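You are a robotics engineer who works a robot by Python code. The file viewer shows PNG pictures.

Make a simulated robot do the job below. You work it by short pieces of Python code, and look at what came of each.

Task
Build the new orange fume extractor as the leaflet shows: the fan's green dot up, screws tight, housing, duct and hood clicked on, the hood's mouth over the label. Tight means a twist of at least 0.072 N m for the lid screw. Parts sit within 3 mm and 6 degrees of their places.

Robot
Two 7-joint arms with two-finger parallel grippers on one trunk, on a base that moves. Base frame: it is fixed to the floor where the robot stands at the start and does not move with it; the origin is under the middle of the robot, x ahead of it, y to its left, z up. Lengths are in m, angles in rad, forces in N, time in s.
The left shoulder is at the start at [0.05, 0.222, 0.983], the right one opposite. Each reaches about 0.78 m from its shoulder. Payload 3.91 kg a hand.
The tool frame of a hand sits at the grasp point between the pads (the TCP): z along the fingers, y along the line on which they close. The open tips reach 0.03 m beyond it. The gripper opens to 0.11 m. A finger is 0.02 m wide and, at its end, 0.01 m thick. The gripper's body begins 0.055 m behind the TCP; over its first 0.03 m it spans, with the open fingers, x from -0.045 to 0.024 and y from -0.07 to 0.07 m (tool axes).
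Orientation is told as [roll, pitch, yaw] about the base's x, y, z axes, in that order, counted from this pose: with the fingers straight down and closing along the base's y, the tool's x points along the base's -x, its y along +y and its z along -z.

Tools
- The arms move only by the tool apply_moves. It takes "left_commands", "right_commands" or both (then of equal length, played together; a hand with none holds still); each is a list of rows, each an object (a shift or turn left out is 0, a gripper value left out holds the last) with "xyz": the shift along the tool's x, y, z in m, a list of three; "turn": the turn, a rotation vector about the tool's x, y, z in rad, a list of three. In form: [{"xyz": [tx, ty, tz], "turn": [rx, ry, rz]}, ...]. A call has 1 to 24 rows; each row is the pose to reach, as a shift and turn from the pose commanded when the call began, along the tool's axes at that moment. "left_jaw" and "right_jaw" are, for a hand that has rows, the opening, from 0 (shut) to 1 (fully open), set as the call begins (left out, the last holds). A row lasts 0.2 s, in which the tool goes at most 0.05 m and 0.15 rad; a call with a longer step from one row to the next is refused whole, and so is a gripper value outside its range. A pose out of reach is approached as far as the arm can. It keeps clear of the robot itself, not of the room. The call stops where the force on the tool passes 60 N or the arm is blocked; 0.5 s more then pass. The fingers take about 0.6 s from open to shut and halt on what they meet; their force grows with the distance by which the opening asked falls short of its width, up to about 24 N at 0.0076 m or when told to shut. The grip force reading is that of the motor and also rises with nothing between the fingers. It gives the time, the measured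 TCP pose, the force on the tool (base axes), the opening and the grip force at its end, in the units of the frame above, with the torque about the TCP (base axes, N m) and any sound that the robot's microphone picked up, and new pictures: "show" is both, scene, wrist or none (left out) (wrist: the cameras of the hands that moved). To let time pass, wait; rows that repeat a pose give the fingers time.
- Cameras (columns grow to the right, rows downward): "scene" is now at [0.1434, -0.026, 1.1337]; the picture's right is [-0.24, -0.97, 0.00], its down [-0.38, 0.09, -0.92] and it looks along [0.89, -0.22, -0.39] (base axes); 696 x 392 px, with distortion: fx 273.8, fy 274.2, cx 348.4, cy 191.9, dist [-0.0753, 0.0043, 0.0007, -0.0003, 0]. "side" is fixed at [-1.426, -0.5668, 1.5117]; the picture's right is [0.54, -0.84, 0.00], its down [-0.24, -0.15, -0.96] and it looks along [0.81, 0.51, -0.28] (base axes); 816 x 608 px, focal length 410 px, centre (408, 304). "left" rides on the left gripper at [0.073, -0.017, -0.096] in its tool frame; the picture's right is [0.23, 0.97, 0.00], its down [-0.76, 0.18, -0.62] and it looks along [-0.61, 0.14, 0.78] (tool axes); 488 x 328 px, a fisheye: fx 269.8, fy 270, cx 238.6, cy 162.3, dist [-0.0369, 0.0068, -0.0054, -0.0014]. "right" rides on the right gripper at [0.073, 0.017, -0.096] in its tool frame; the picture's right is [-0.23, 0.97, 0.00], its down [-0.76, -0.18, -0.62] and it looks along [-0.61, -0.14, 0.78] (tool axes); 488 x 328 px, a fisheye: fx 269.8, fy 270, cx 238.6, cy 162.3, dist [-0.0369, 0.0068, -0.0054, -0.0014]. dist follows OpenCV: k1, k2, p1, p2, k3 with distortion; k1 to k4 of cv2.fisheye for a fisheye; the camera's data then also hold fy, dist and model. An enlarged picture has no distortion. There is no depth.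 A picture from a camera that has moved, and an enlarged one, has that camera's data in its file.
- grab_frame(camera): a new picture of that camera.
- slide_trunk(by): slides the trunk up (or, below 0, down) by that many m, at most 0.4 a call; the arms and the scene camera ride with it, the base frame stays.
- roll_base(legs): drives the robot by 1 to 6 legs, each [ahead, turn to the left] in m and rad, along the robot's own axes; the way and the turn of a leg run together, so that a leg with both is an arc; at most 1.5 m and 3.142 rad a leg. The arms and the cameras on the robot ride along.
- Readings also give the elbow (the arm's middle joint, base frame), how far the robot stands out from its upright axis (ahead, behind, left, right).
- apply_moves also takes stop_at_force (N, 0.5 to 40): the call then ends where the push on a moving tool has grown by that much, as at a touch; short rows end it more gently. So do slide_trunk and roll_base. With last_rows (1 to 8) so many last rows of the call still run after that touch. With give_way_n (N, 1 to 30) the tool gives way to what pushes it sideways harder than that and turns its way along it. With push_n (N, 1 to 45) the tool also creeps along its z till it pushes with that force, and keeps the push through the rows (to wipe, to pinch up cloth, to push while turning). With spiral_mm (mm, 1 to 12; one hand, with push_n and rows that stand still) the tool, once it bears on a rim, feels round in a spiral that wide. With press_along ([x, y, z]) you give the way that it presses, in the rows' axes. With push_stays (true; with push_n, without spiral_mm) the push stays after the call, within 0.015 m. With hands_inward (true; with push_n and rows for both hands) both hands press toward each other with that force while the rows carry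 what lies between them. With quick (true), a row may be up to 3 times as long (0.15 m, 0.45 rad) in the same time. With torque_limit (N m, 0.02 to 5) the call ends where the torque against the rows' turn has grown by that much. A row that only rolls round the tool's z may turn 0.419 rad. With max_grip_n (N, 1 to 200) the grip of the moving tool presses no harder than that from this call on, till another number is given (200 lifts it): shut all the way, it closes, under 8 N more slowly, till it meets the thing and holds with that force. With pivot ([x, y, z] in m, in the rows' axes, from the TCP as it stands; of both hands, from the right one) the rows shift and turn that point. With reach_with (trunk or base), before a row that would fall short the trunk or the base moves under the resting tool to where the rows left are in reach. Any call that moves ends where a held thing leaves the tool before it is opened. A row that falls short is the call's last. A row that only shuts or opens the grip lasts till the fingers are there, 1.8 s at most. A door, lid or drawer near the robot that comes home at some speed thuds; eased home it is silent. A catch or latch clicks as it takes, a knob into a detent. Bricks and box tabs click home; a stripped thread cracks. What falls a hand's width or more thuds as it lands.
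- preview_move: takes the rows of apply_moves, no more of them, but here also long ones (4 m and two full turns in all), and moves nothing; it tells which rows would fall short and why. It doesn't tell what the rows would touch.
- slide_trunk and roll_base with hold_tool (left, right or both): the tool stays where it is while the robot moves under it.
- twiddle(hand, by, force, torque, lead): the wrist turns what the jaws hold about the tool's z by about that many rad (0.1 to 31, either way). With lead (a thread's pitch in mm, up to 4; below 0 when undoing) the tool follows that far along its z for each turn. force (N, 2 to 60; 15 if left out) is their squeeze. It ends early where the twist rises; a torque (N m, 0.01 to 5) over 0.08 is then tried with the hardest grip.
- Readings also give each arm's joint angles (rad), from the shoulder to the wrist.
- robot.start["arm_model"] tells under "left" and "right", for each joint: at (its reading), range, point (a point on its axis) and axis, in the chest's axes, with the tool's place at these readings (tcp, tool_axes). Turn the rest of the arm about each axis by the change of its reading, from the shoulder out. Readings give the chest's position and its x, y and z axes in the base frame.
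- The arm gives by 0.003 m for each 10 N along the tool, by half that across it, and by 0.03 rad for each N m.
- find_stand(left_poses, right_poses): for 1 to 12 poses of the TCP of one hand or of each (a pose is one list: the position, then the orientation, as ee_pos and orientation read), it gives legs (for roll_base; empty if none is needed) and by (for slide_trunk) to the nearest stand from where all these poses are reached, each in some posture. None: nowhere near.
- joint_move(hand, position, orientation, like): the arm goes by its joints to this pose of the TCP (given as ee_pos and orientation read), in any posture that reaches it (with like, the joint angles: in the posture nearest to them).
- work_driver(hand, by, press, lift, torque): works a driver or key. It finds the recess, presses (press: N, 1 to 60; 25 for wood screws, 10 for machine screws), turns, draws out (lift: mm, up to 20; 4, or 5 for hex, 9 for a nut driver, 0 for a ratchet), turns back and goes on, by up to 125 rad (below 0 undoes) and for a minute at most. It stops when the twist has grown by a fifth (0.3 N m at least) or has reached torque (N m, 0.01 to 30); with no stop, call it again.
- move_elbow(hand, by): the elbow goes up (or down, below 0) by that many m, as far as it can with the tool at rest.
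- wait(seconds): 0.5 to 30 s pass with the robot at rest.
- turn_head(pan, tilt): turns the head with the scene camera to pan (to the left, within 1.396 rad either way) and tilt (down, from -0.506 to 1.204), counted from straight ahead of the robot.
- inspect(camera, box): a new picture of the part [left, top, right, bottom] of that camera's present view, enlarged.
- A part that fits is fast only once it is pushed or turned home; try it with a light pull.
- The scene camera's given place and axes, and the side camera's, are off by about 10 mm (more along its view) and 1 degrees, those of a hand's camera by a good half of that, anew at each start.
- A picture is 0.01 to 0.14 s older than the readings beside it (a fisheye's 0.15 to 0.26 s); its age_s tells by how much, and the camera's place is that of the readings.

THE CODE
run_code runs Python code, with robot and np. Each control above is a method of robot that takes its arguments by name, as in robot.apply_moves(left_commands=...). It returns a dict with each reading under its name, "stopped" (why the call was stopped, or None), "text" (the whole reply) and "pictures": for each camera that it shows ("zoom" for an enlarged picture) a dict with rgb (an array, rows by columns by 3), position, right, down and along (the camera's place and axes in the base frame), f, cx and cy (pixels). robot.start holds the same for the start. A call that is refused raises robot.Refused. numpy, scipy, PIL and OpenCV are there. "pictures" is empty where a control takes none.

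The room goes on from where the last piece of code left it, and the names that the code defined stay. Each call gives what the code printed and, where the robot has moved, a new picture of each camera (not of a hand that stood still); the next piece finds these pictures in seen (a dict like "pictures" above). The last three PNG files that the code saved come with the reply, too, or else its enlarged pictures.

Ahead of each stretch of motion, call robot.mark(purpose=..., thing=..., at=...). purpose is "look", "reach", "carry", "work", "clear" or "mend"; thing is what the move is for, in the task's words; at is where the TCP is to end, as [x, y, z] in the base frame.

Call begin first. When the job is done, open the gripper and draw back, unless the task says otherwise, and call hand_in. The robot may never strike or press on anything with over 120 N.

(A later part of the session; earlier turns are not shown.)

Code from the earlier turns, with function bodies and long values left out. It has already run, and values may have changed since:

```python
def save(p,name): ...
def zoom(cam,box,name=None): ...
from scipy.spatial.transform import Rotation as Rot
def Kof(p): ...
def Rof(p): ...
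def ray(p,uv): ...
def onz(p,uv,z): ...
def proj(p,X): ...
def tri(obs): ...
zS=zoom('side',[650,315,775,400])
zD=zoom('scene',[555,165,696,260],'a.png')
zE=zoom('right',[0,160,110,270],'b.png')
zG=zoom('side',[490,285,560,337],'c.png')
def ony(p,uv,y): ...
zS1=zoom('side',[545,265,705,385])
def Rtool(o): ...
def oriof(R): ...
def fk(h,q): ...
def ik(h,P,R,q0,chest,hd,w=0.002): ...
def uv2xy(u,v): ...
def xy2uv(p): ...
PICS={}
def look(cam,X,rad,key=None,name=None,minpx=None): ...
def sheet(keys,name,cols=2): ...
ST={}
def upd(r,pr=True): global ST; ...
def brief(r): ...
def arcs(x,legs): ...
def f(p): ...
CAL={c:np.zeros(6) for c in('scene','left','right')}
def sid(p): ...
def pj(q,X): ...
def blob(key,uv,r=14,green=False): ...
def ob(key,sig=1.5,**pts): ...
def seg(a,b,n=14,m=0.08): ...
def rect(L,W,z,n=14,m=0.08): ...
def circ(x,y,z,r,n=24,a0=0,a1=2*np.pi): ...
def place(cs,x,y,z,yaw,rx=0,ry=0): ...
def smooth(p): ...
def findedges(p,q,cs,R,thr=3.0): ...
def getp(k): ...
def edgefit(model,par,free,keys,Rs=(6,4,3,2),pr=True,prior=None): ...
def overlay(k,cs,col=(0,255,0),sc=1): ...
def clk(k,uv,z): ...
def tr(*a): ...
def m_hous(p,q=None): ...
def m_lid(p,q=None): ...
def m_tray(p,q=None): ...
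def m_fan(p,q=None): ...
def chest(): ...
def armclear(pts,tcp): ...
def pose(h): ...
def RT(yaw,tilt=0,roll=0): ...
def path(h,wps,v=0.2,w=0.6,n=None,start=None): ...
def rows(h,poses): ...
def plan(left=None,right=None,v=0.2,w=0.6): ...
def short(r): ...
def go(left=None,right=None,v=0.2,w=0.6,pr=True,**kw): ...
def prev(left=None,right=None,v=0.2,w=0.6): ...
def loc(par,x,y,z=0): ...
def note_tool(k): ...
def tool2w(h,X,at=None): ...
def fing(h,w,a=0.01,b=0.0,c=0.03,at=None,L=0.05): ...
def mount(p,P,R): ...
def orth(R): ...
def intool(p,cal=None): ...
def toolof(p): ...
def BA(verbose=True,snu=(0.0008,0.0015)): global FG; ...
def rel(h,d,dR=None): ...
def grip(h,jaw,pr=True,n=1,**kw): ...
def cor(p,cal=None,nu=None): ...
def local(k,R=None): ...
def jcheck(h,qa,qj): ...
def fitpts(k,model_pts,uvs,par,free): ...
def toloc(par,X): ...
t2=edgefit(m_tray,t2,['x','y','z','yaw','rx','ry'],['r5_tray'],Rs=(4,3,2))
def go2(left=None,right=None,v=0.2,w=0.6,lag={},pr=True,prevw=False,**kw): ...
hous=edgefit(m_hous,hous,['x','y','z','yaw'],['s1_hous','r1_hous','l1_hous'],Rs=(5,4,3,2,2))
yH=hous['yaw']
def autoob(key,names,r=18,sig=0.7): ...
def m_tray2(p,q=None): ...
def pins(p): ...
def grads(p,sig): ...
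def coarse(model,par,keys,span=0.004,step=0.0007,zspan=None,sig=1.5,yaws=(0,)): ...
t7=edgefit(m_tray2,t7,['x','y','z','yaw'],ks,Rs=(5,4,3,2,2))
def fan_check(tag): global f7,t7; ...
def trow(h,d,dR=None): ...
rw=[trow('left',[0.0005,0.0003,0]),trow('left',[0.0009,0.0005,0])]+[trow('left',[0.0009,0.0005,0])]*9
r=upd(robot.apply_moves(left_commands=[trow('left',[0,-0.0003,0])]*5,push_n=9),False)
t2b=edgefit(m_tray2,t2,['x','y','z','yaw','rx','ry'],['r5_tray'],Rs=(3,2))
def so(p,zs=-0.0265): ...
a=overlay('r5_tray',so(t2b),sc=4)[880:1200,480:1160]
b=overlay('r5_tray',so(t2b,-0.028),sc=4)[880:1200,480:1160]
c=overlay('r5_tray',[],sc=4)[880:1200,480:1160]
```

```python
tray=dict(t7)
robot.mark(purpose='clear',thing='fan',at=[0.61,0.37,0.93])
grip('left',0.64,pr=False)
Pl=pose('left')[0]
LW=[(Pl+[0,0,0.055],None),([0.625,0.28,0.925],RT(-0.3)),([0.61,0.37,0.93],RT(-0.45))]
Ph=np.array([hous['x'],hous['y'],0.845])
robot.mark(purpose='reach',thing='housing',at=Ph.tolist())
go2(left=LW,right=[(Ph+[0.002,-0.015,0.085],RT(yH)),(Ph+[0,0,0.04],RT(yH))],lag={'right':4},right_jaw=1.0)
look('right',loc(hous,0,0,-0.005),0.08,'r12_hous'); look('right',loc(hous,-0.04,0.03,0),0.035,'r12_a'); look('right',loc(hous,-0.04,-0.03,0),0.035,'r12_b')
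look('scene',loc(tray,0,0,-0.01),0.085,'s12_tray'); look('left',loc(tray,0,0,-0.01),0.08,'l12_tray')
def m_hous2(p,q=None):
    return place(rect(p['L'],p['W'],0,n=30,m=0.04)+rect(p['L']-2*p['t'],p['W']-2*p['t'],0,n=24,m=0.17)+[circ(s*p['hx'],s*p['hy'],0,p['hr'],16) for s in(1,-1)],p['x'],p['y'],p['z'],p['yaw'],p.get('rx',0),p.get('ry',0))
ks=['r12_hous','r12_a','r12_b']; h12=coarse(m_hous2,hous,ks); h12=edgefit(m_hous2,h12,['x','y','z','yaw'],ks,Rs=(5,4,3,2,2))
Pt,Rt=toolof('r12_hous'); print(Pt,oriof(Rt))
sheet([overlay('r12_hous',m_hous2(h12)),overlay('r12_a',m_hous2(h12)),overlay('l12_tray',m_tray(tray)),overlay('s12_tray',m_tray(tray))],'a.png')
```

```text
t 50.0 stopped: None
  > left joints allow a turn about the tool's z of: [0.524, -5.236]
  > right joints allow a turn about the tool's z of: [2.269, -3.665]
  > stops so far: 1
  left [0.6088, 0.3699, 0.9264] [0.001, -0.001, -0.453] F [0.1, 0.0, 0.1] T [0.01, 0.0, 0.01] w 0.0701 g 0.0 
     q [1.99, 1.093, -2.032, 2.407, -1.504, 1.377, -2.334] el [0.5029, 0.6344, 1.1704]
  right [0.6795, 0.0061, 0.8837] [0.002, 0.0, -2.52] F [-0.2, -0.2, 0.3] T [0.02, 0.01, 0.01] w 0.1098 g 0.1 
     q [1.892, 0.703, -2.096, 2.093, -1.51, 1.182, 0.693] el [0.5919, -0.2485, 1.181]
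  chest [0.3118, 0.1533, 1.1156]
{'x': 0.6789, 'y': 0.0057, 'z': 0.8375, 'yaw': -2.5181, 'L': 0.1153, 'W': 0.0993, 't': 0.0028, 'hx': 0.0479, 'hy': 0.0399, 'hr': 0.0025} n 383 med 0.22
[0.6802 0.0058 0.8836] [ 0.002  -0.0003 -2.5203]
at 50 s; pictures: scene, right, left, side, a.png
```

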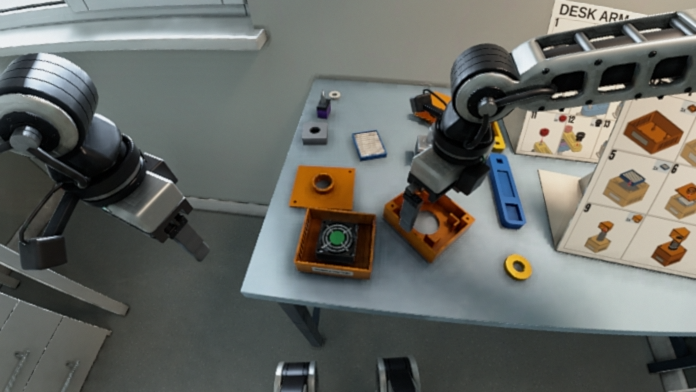

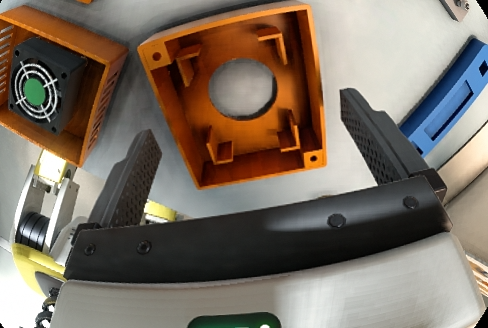

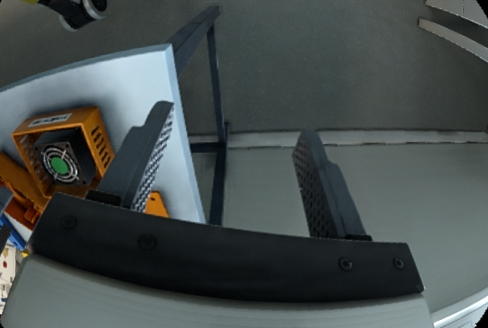

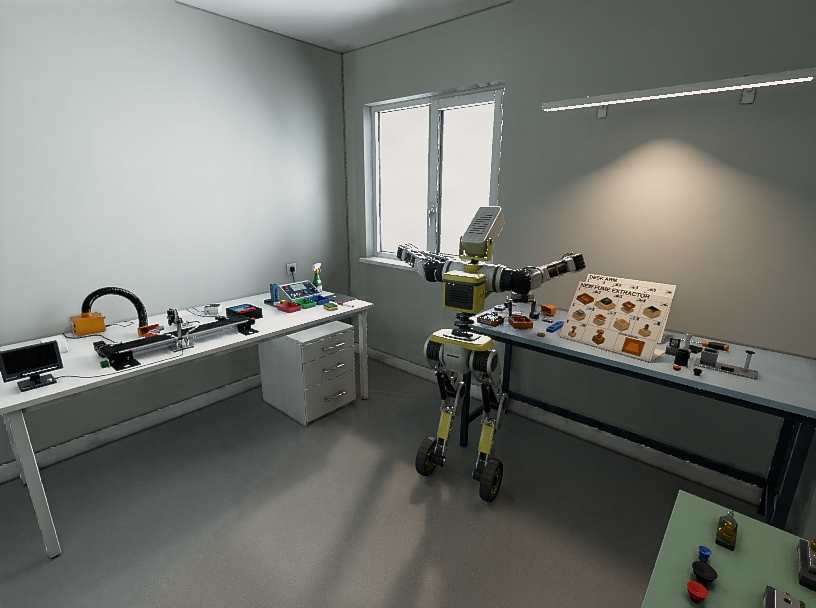

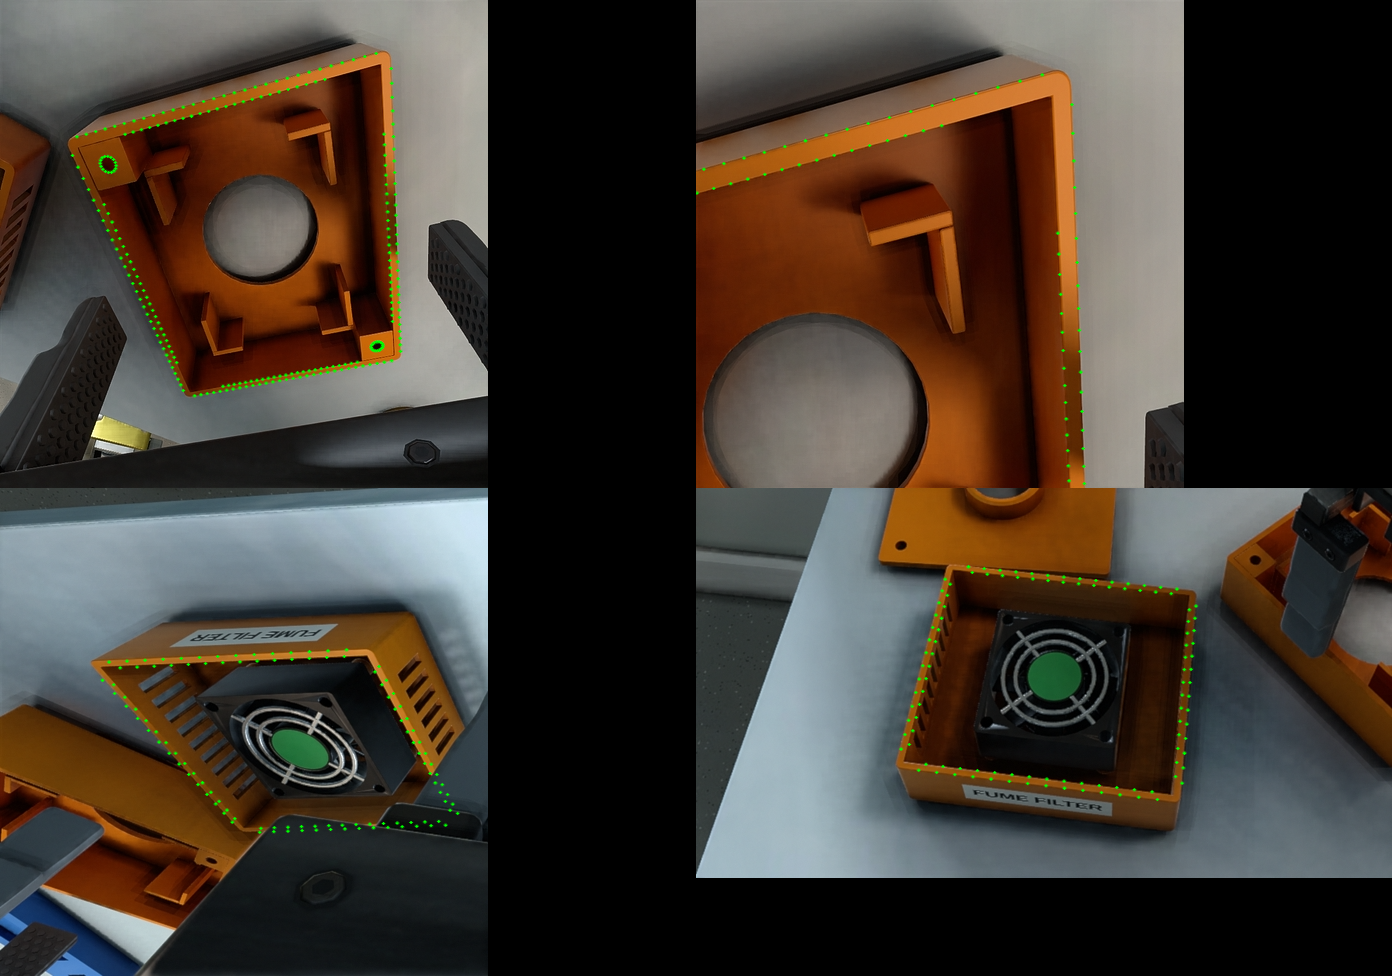

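```python
def Rz(a): return Rot.from_euler('z',a).as_matrix()
go(right=[rel('right',[h12['x']-Pt[0],h12['y']-Pt[1],h12['z']+0.008-Pt[2]],Rz(h12['yaw']-oriof(Rt)[2]))],v=0.07,pr=False)
print(ST['stopped'],ST['right_ee_pos'],ST['right_ft_force'])
grip('right',0.0)
if 0.095<ST['right_grip_width']<0.102:
    Pm=np.array([tray['x'],tray['y'],0.889]); robot.mark(purpose='carry',thing='housing',at=Pm.tolist())
    go(right=[rel('right',[0,0,0.04]),([0.66,0.09,0.905],RT(-2.05)),(Pm+[0,-0.004,0.012],RT(tray['yaw'])),(Pm,RT(tray['yaw']))],v=0.15)
    hh=dict(h12,x=Pm[0],y=Pm[1],z=Pm[2]-0.008,yaw=tray['yaw'])
    look('right',loc(hh,-0.01,0,-0.005),0.08,'r13_hous'); look('right',loc(hh,-0.055,0.04,-0.02),0.035,'r13_a'); look('right',loc(hh,-0.055,-0.04,-0.02),0.035,'r13_b')
    look('scene',loc(tray,0,-0.045,0.005),0.06,'s13'); look('left',loc(tray,-0.02,-0.03,0.005),0.07,'l13')
    sheet([overlay('r13_hous',m_hous(hh)+m_tray(tray)),'r13_a','r13_b','l13'],'a.png'); save(PICS['s13'],'b.png')
```

```text
None [0.6779, 0.0063, 0.847] [0.2, 0.7, 1.1]
t 51.9 stopped: None
  > right joints allow a turn about the tool's z of: [2.269, -3.665]
  > stops so far: 1
  left [0.6089, 0.3697, 0.9263] [0.003, 0.003, -0.447] F [1.0, 0.4, 0.5] T [0.02, 0.02, 0.0] w 0.0701 g 0.0 
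     q [1.99, 1.089, -2.032, 2.405, -1.504, 1.377, -2.33] el [0.5039, 0.6321, 1.1692]
  right [0.6786, 0.0051, 0.846] [0.002, 0.003, -2.514] F [-0.1, -0.1, 0.0] T [-0.03, -0.01, -0.02] w 0.0996 g 24.3 
     q [1.806, 0.684, -2.135, 2.07, -1.606, 1.122, 0.717] el [0.5979, -0.2402, 1.1611]
  chest [0.3118, 0.1534, 1.1156]
t 54.3 stopped: None
  > right joints allow a turn about the tool's z of: [2.793, -3.142]
  > stops so far: 1
  left [0.609, 0.3697, 0.9263] [0.003, 0.003, -0.447] F [-0.3, 0.6, 1.0] T [0.0, -0.03, -0.02] w 0.0701 g 0.1 
     q [1.986, 1.089, -2.033, 2.405, -1.508, 1.375, -2.328] el [0.5041, 0.634, 1.1739]
  right [0.6425, 0.1608, 0.8886] [-0.004, -0.002, -1.739] F [-0.9, 0.0, -0.5] T [-0.01, -0.02, -0.01] w 0.0996 g 23.9 
     q [1.808, 0.202, -1.923, 1.939, -1.449, 1.208, 0.274] el [0.6505, -0.1086, 1.1784]
  chest [0.3103, 0.1544, 1.1166]
at 54 s; pictures: scene, right, side, a.png, b.png
```

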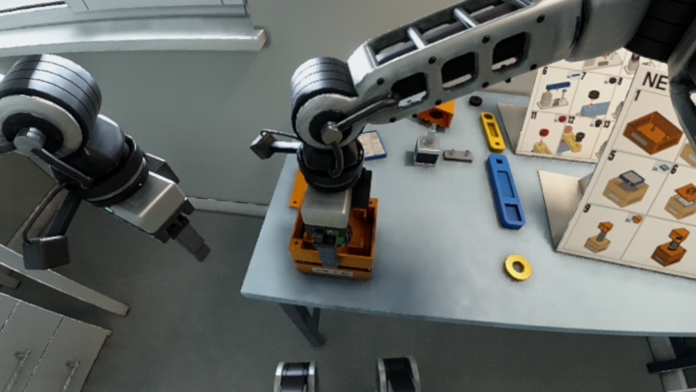

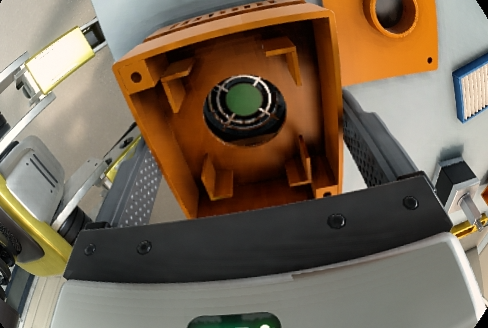

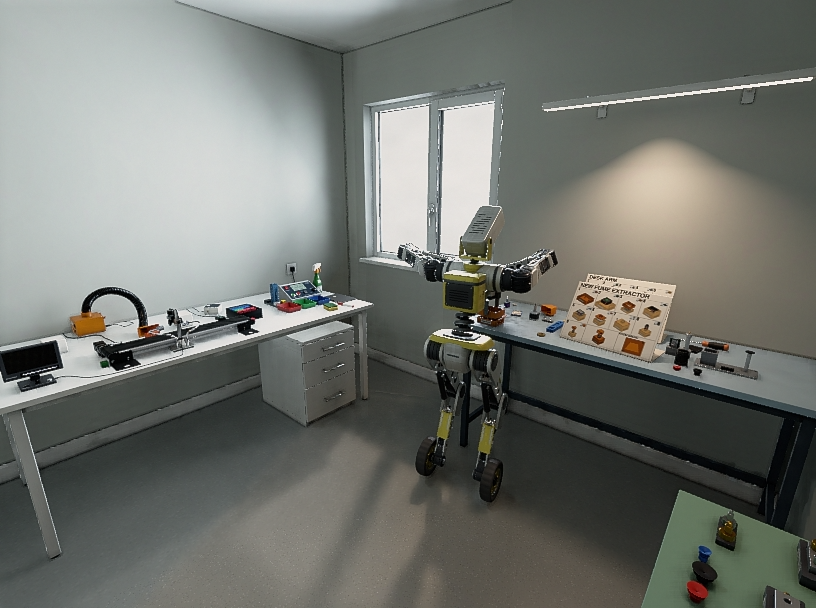

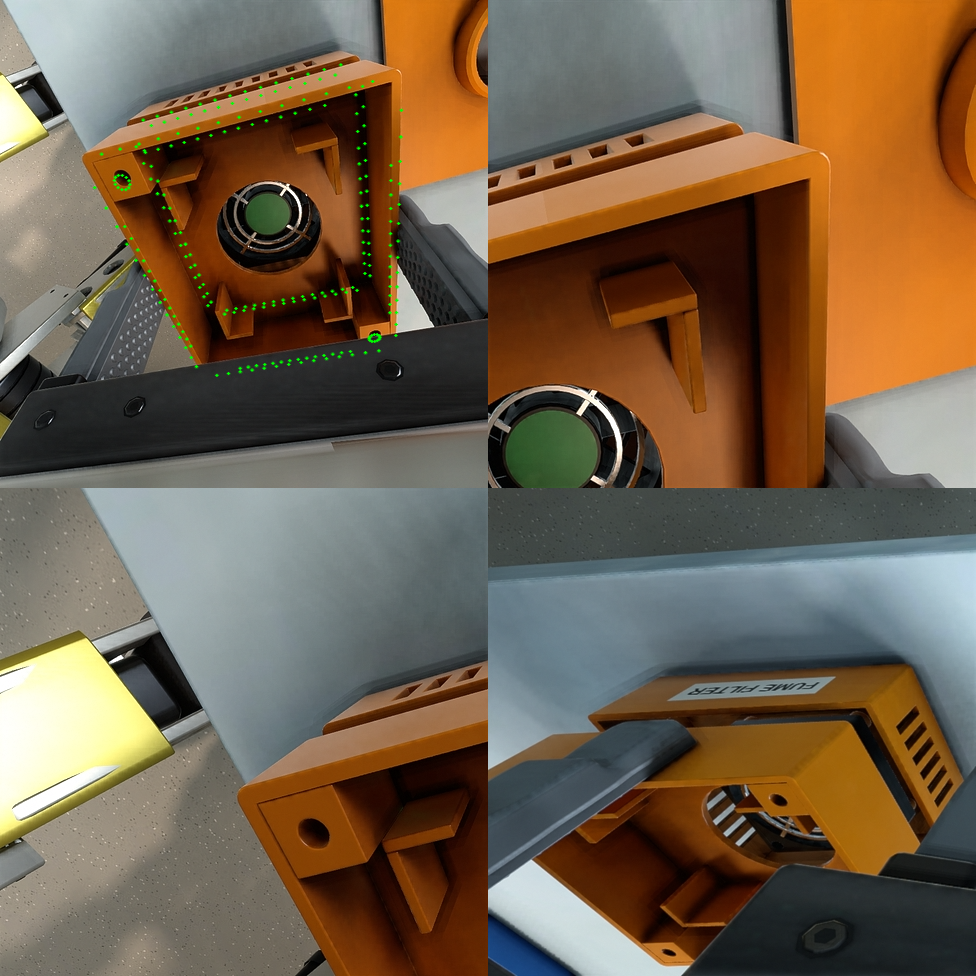

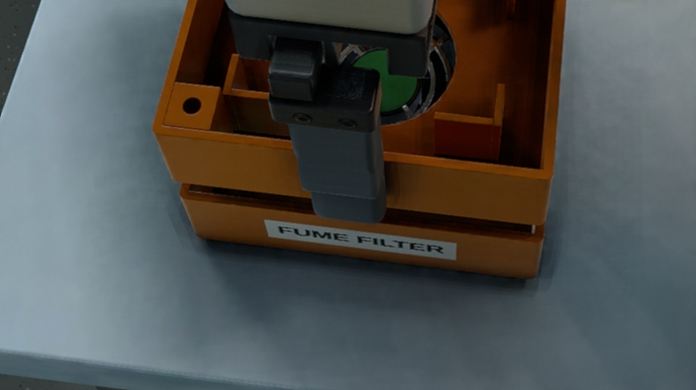

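```python
def sub(p,pre): return {k[len(pre):]:v for k,v in p.items() if k.startswith(pre)}
def pre(p,s): return {s+k:v for k,v in p.items()}
def PL(cs,p): return place(cs,p['x'],p['y'],p['z'],p['yaw'],p.get('rx',0),p.get('ry',0))
BL_,BW_,BT_=0.1155,0.0995,0.0028
ks=['r13_hous','r13_a','r13_b']
h13=coarse(m_hous2,hh,ks); h13=edgefit(m_hous2,h13,['x','y','z','yaw','rx','ry'],ks,Rs=(5,4,3,2,2))
def m_tr_r(p,q=None): return PL([seg((-BL_/2,-BW_/2,0),(-BL_/2,BW_/2,0),30,0.04),seg((-BL_/2,-BW_/2,-0.036),(-BL_/2,BW_/2,-0.036),20,0.04),circ(0,0,-0.0016,0.0115,40)],p)
t13=coarse(m_tr_r,tray,ks,zspan=0.0014); t13=edgefit(m_tr_r,t13,['x','y','z','yaw'],ks,Rs=(5,4,3,2,2),prior={'z':(0.8335,0.0003)})
print('right cam offset',1000*(t13['x']-h13['x']),1000*(t13['y']-h13['y']),1000*(t13['z']-h13['z']),t13['yaw']-h13['yaw'])
def lab(p): return PL([seg((-0.0315,-BW_/2-0.0003,-0.0088),(0.0315,-BW_/2-0.0003,-0.0088)),seg((-0.0315,-BW_/2-0.0003,-0.0232),(0.0315,-BW_/2-0.0003,-0.0232)),seg((-0.0315,-BW_/2-0.0003,-0.0088),(-0.0315,-BW_/2-0.0003,-0.0232),6,0.15),seg((0.0315,-BW_/2-0.0003,-0.0088),(0.0315,-BW_/2-0.0003,-0.0232),6,0.15)],p)
def m_tr_f(p,q=None): return lab(p)+PL([seg((-BL_/2,-BW_/2,0),(BL_/2,-BW_/2,0),24,0.04),seg((-BL_/2,-BW_/2,0),(-BL_/2,BW_/2,0),14,0.04)],p)
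outs=[]
for k in('s13','l13'):
    a=coarse(m_hous2,h13,[k],span=0.003,zspan=0.0001); a=edgefit(m_hous2,a,['x','y'],[k],Rs=(4,3,2),pr=False)
    b=coarse(m_tr_f,t13,[k],span=0.003,zspan=0.0001); b=edgefit(m_tr_f,b,['x','y'],[k],Rs=(4,3,2),pr=False)
    print(k,1000*(b['x']-a['x']),1000*(b['y']-a['y'])); outs.append(overlay(k,m_hous2(a)+m_tr_f(b)))
sheet([overlay('r13_hous',m_hous2(h13)+m_tr_r(t13)),overlay('r13_a',m_hous2(h13)+m_tr_r(t13))]+outs,'a.png')
```

```text
Traceback (most recent call last):
  File "code43", line 7, in <module>
    h13=coarse(m_hous2,hh,ks); h13=edgefit(m_hous2,h13,['x','y','z','yaw','rx','ry'],ks,Rs=(5,4,3,2,2))
                                   ~~~~~~~^^^^^^^^^^^^^^^^^^^^^^^^^^^^^^^^^^^^^^^^^^^^^^^^^^^^^^^^^^^^^
  File "code14", line 41, in edgefit
    s=least_squares(f,[par[n] for n in free],x_scale=0.001,loss='cauchy',f_scale=max(0.6,R/4)); par.update(zip(free,s.x))
                       ~~~^^^
KeyError: 'rx'
at 54 s; pictures: none, as the robot has not moved
```

```python
hh.update(rx=0,ry=0)
h13=coarse(m_hous2,hh,ks); h13=edgefit(m_hous2,h13,['x','y','z','yaw','rx','ry'],ks,Rs=(5,4,3,2,2))
def m_tr_r(p,q=None): return PL([seg((-BL_/2,-BW_/2,0),(-BL_/2,BW_/2,0),30,0.04),seg((-BL_/2,-BW_/2,-0.036),(-BL_/2,BW_/2,-0.036),20,0.04),circ(0,0,-0.0016,0.0115,40)],p)
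t13=coarse(m_tr_r,tray,ks,zspan=0.0014); t13=edgefit(m_tr_r,t13,['x','y','z','yaw'],ks,Rs=(5,4,3,2,2),prior={'z':(0.8335,0.0003)})
print('right cam offset',1000*(t13['x']-h13['x']),1000*(t13['y']-h13['y']),1000*(t13['z']-h13['z']),t13['yaw']-h13['yaw'])
def lab(p): return PL([seg((-0.0315,-BW_/2-0.0003,-0.0088),(0.0315,-BW_/2-0.0003,-0.0088)),seg((-0.0315,-BW_/2-0.0003,-0.0232),(0.0315,-BW_/2-0.0003,-0.0232)),seg((-0.0315,-BW_/2-0.0003,-0.0088),(-0.0315,-BW_/2-0.0003,-0.0232),6,0.15),seg((0.0315,-BW_/2-0.0003,-0.0088),(0.0315,-BW_/2-0.0003,-0.0232),6,0.15)],p)
def m_tr_f(p,q=None): return lab(p)+PL([seg((-BL_/2,-BW_/2,0),(BL_/2,-BW_/2,0),24,0.04),seg((-BL_/2,-BW_/2,0),(-BL_/2,BW_/2,0),14,0.04)],p)
outs=[]
for k in('s13','l13'):
    a=coarse(m_hous2,h13,[k],span=0.003,zspan=0.0001); a=edgefit(m_hous2,a,['x','y'],[k],Rs=(4,3,2),pr=False)
    b=coarse(m_tr_f,t13,[k],span=0.003,zspan=0.0001); b=edgefit(m_tr_f,b,['x','y'],[k],Rs=(4,3,2),pr=False)
    print(k,1000*(b['x']-a['x']),1000*(b['y']-a['y'])); outs.append(overlay(k,m_hous2(a)+m_tr_f(b)))
sheet([overlay('r13_hous',m_hous2(h13)+m_tr_r(t13)),overlay('r13_a',m_hous2(h13)+m_tr_r(t13))]+outs,'a.png')
```

```text
{'x': 0.6424, 'y': 0.1609, 'z': 0.8799, 'yaw': -1.7376, 'L': 0.1153, 'W': 0.0993, 't': 0.0028, 'hx': 0.0479, 'hy': 0.0399, 'hr': 0.0025, 'rx': -0.0068, 'ry': -0.0035} n 292 med 0.32
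{'x': 0.6419, 'y': 0.1611, 'z': 0.8319, 'yaw': -1.7348, 'L': 0.1155, 'W': 0.0995, 't': 0.0028, 'rx': 0.0, 'ry': 0.0} n 166 med 0.24
right cam offset -0.4083801590576419 0.16226566558960598 -48.03023728755318 0.002797369166841035
s13 0.20750698521965205 0.1462826208304402
l13 -0.44515112188381334 0.33894194377431797
at 54 s; pictures: a.png
```

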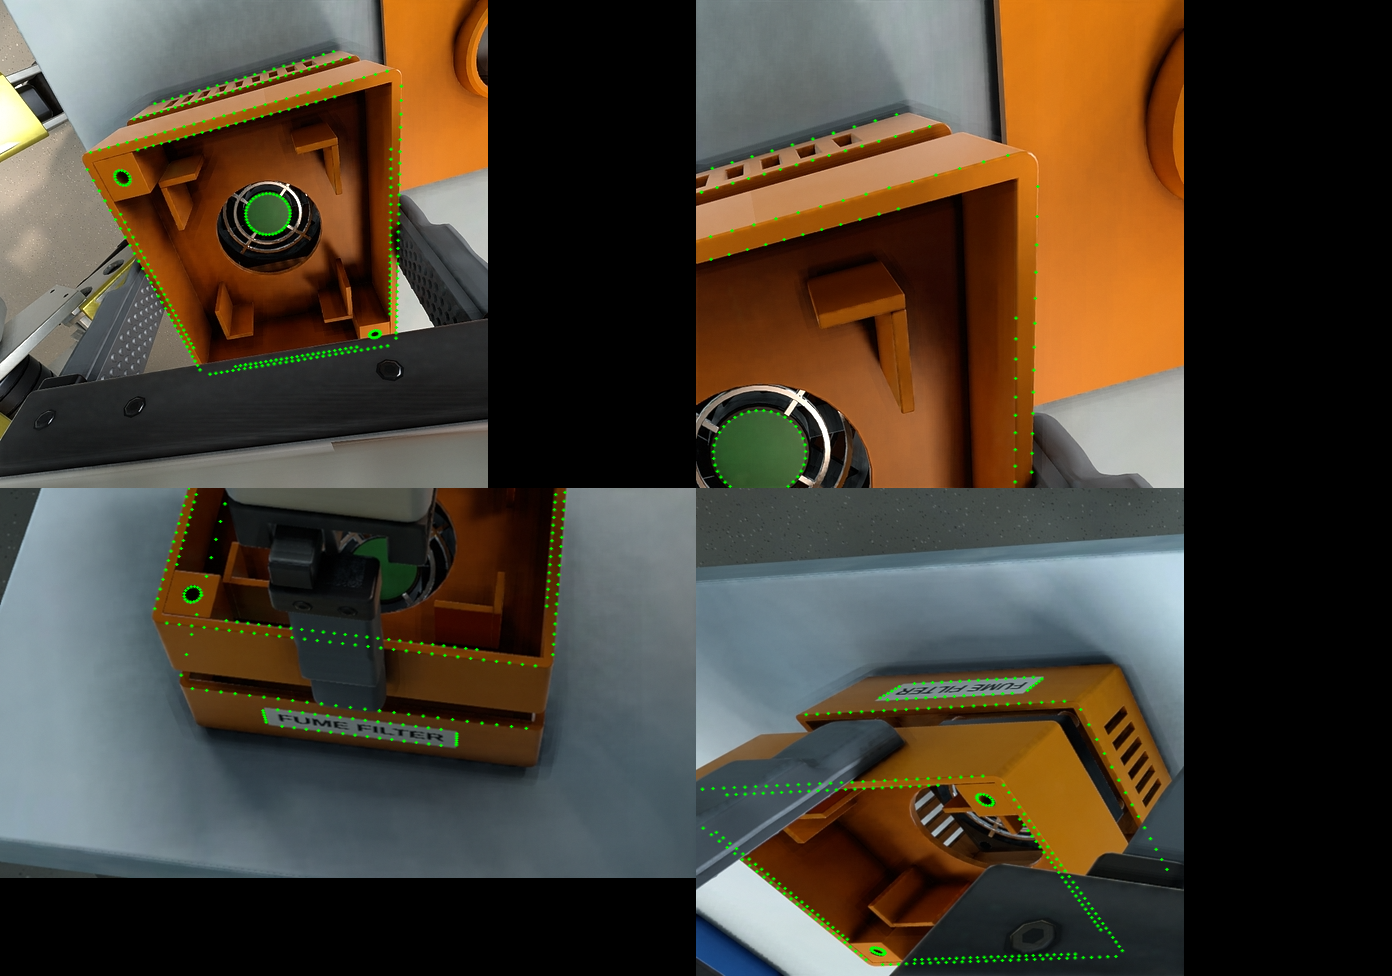

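```python
def hous_check(tag,hguess):
    global h13,t13
    look('right',loc(hguess,-0.01,0,-0.005),0.08,tag+'h'); look('right',loc(hguess,-0.055,0.04,-0.02),0.035,tag+'a'); look('right',loc(hguess,-0.055,-0.04,-0.02),0.035,tag+'b')
    ks=[tag+x for x in 'hab']
    h13=coarse(m_hous2,hguess,ks); h13=edgefit(m_hous2,h13,['x','y','z','yaw','rx','ry'],ks,Rs=(5,4,3,2,2))
    t13=coarse(m_tr_r,t13,ks,zspan=0.0021); t13=edgefit(m_tr_r,t13,['x','y','z','yaw'],ks,Rs=(5,4,3,2,2),prior={'z':(0.833,0.0005)})
    print('right cam offset',1000*(t13['x']-h13['x']),1000*(t13['y']-h13['y']),1000*(t13['z']-h13['z']),t13['yaw']-h13['yaw'])
    look('scene',loc(tray,0,-0.05,0.005),0.04,tag+'s'); look('left',loc(tray,-0.04,-0.04,0.0),0.045,tag+'l')
    sheet([overlay(ks[0],m_hous2(h13)+m_tr_r(t13)),ks[1],tag+'s',tag+'l'],'a.png')
robot.mark(purpose='work',thing='housing',at=[tray['x'],tray['y'],0.876])
z0=ST['right_ee_pos'][2]
r=go(right=[rel('right',[0,0.0003,-0.003],Rz(0.002)),rel('right',[0,0.0003,-0.016],Rz(0.002))],v=0.015,stop_at_force=6)
hous_check('r14_',dict(h13,z=h13['z']+ST['right_ee_pos'][2]-z0))
```

```text
t 56.3 stopped: stopped in row 7 (right hand): the force on the tool changed by as much as was asked; the commanded pose now lies on the row's line, as far along as the tool got
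  > right joints allow a turn about the tool's z of: [3.316, -3.142]
  > heard: snap
  > stops so far: 1
  > stopped in row 7 (right hand): the force on the tool changed by as much as was asked; the commanded pose now lies on the row's line, as far along as the tool got
  left [0.6088, 0.3696, 0.9263] [0.003, 0.003, -0.447] F [0.4, 0.3, -0.2] T [0.01, -0.02, 0.02] w 0.0701 g 0.1 
     q [1.986, 1.089, -2.033, 2.405, -1.508, 1.375, -2.328] el [0.5041, 0.634, 1.1739]
  right [0.6407, 0.1609, 0.8779] [-0.003, -0.002, -1.744] F [-1.4, -1.3, -0.8] T [0.0, -0.03, 0.01] w 0.0996 g 24.2 
     q [1.785, 0.199, -1.944, 1.936, -1.478, 1.19, 0.283] el [0.6507, -0.1072, 1.1729]
  chest [0.3102, 0.1543, 1.1165]
{'x': 0.6422, 'y': 0.1605, 'z': 0.8684, 'yaw': -1.7406, 'L': 0.1153, 'W': 0.0993, 't': 0.0028, 'hx': 0.0479, 'hy': 0.0399, 'hr': 0.0025, 'rx': -0.0093, 'ry': 0.0001} n 291 med 0.34
{'x': 0.6417, 'y': 0.1601, 'z': 0.8333, 'yaw': -1.74, 'L': 0.1155, 'W': 0.0995, 't': 0.0028, 'rx': 0.0, 'ry': 0.0} n 154 med 0.25
right cam offset -0.4309530709568632 -0.3925532526884157 -35.019537392011024 0.0006712546241292028
at 56 s; pictures: scene, right, side, a.png
```

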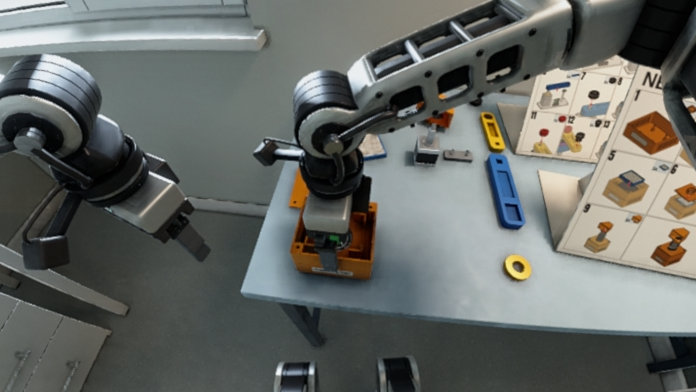

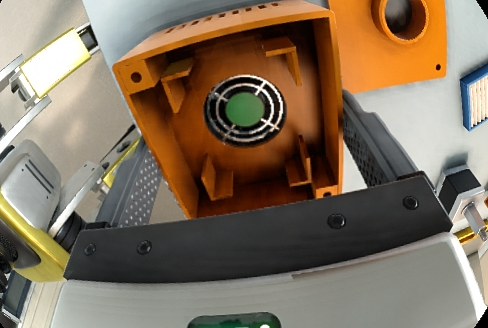

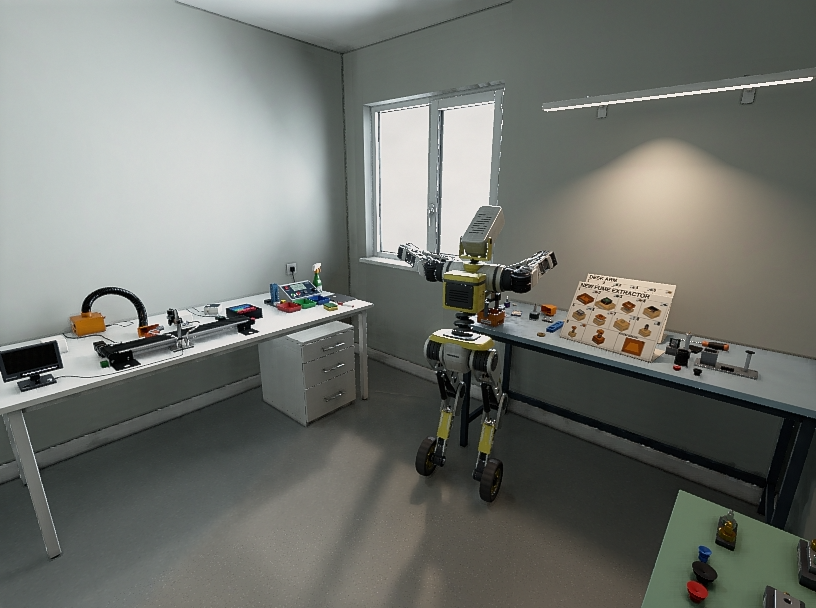

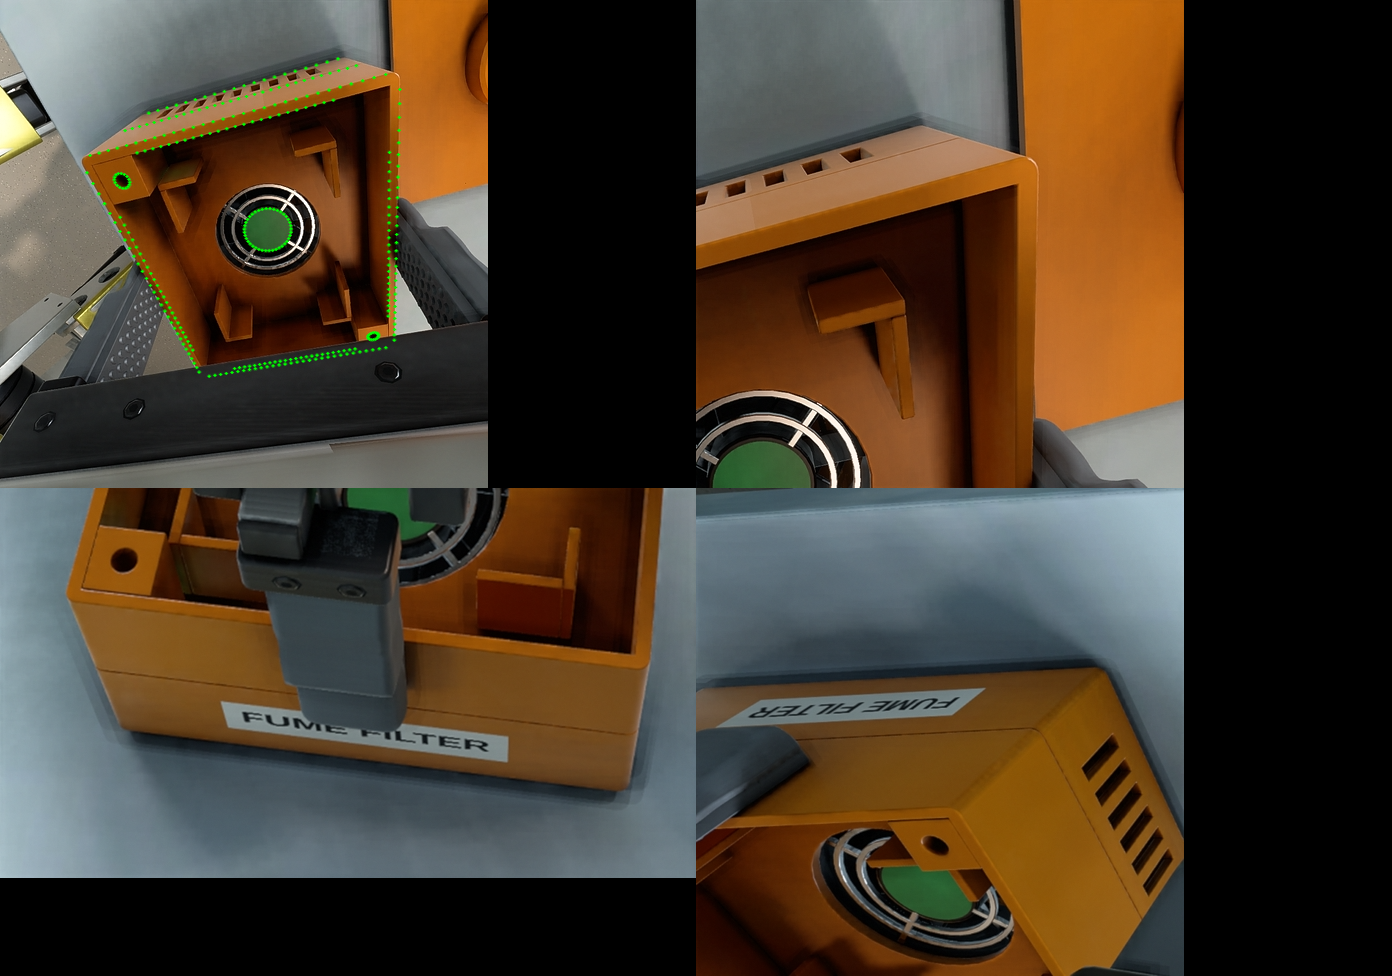

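```python
P0,R0_=pose('right')
rw=[trow('right',[0,0,z]) for z in(0.003,0.006,0.006,0.006)]
r=upd(robot.apply_moves(right_commands=rw),False); short(r)
look('scene',loc(tray,0,-0.05,0.005),0.04,'s15'); look('left',loc(tray,-0.04,-0.04,0.0),0.045,'l15')
sheet(['s15','l15'],'a.png')
```

```text
t 57.2 stopped: None
  > right joints allow a turn about the tool's z of: [2.793, -3.142]
  > stops so far: 1
  left [0.609, 0.3697, 0.9264] [0.003, 0.003, -0.447] F [-0.1, -0.1, -0.6] T [-0.01, 0.0, 0.01] w 0.0701 g 0.0 
     q [1.986, 1.089, -2.033, 2.405, -1.508, 1.375, -2.328] el [0.5041, 0.634, 1.1739]
  right [0.6414, 0.1599, 0.8828] [-0.004, -0.001, -1.741] F [0.0, -0.2, -2.8] T [-0.01, -0.01, -0.02] w 0.0996 g 24.3 
     q [1.796, 0.202, -1.934, 1.939, -1.464, 1.201, 0.279] el [0.6542, -0.1113, 1.1748]
  chest [0.3104, 0.1543, 1.1165]
at 57 s; pictures: scene, right, side, a.png
```

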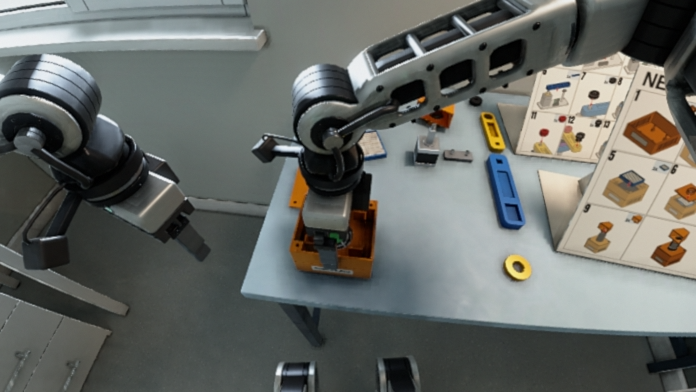

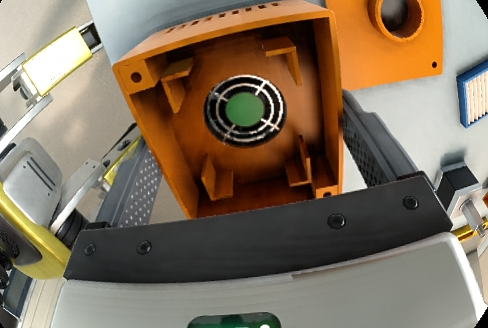

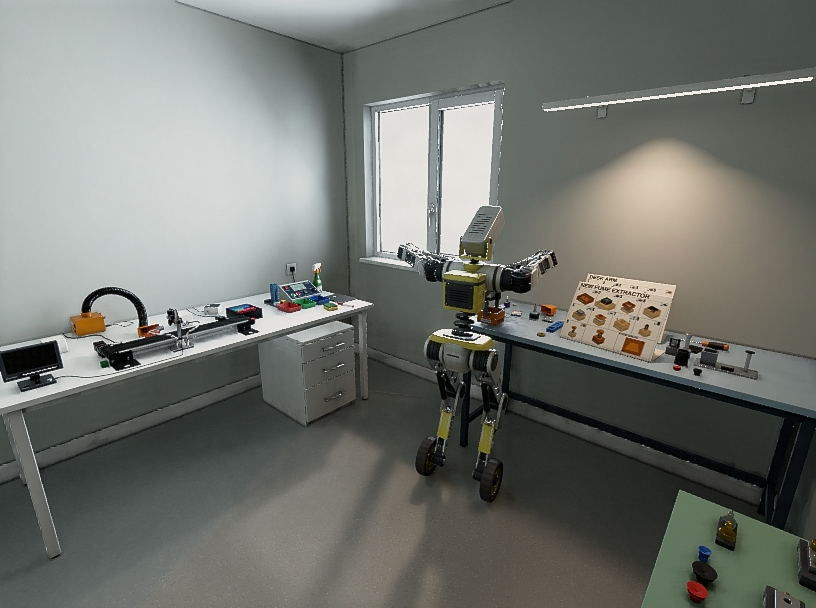

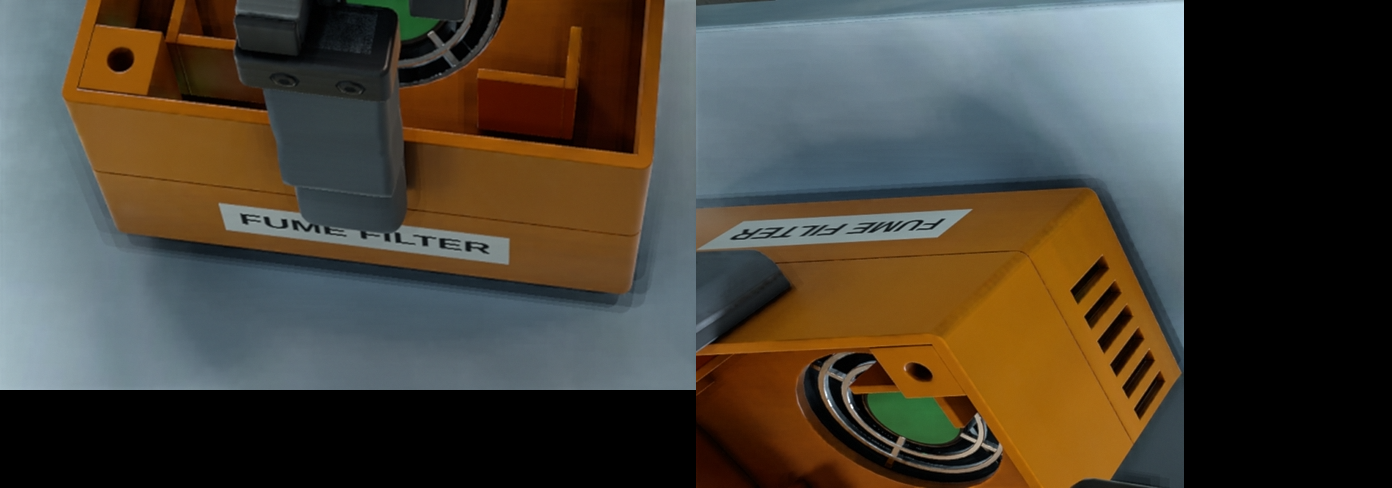

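```python
r=go(right=[rel('right',[0,0,-0.009])],v=0.015,stop_at_force=4)
CAL['side']=np.zeros(6)
for k,box in dict(d1=[650,325,730,385],d2=[670,325,770,400],d3=[490,290,570,350],d4=[545,265,705,385]).items(): PICS[k]=dict(zoom('side',box),cam='side')
PICS['zG']=dict(zG,cam='side'); PICS['zS1']=dict(zS1,cam='side'); PICS['zD']=dict(zD,cam='scene'); PICS['zE']=dict(zE,cam='right'); PICS['zS']=dict(zS,cam='side')
save(PICS['d1'],'a.png'); save(PICS['d3'],'b.png')
```

```text
t 59.1 stopped: stopped in row 4 (right hand): the force on the tool changed by as much as was asked; the commanded pose now lies on the row's line, as far along as the tool got
  > right joints allow a turn about the tool's z of: [3.316, -3.142]
  > stops so far: 1
  > stopped in row 4 (right hand): the force on the tool changed by as much as was asked; the commanded pose now lies on the row's line, as far along as the tool got
  left [0.6088, 0.3697, 0.9263] [0.003, 0.003, -0.447] F [0.6, -0.3, 0.6] T [-0.03, -0.01, -0.02] w 0.0701 g 0.0 
     q [1.986, 1.089, -2.033, 2.405, -1.508, 1.375, -2.328] el [0.5041, 0.634, 1.1739]
  right [0.641, 0.1612, 0.8769] [0.001, 0.004, -1.743] F [-1.2, -0.7, -0.3] T [-0.01, -0.03, 0.01] w 0.0996 g 24.2 
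     q [1.785, 0.199, -1.944, 1.937, -1.485, 1.19, 0.288] el [0.6526, -0.1075, 1.1728]
  chest [0.3102, 0.1543, 1.1165]
at 59 s; pictures: scene, right, side, a.png, b.png
```

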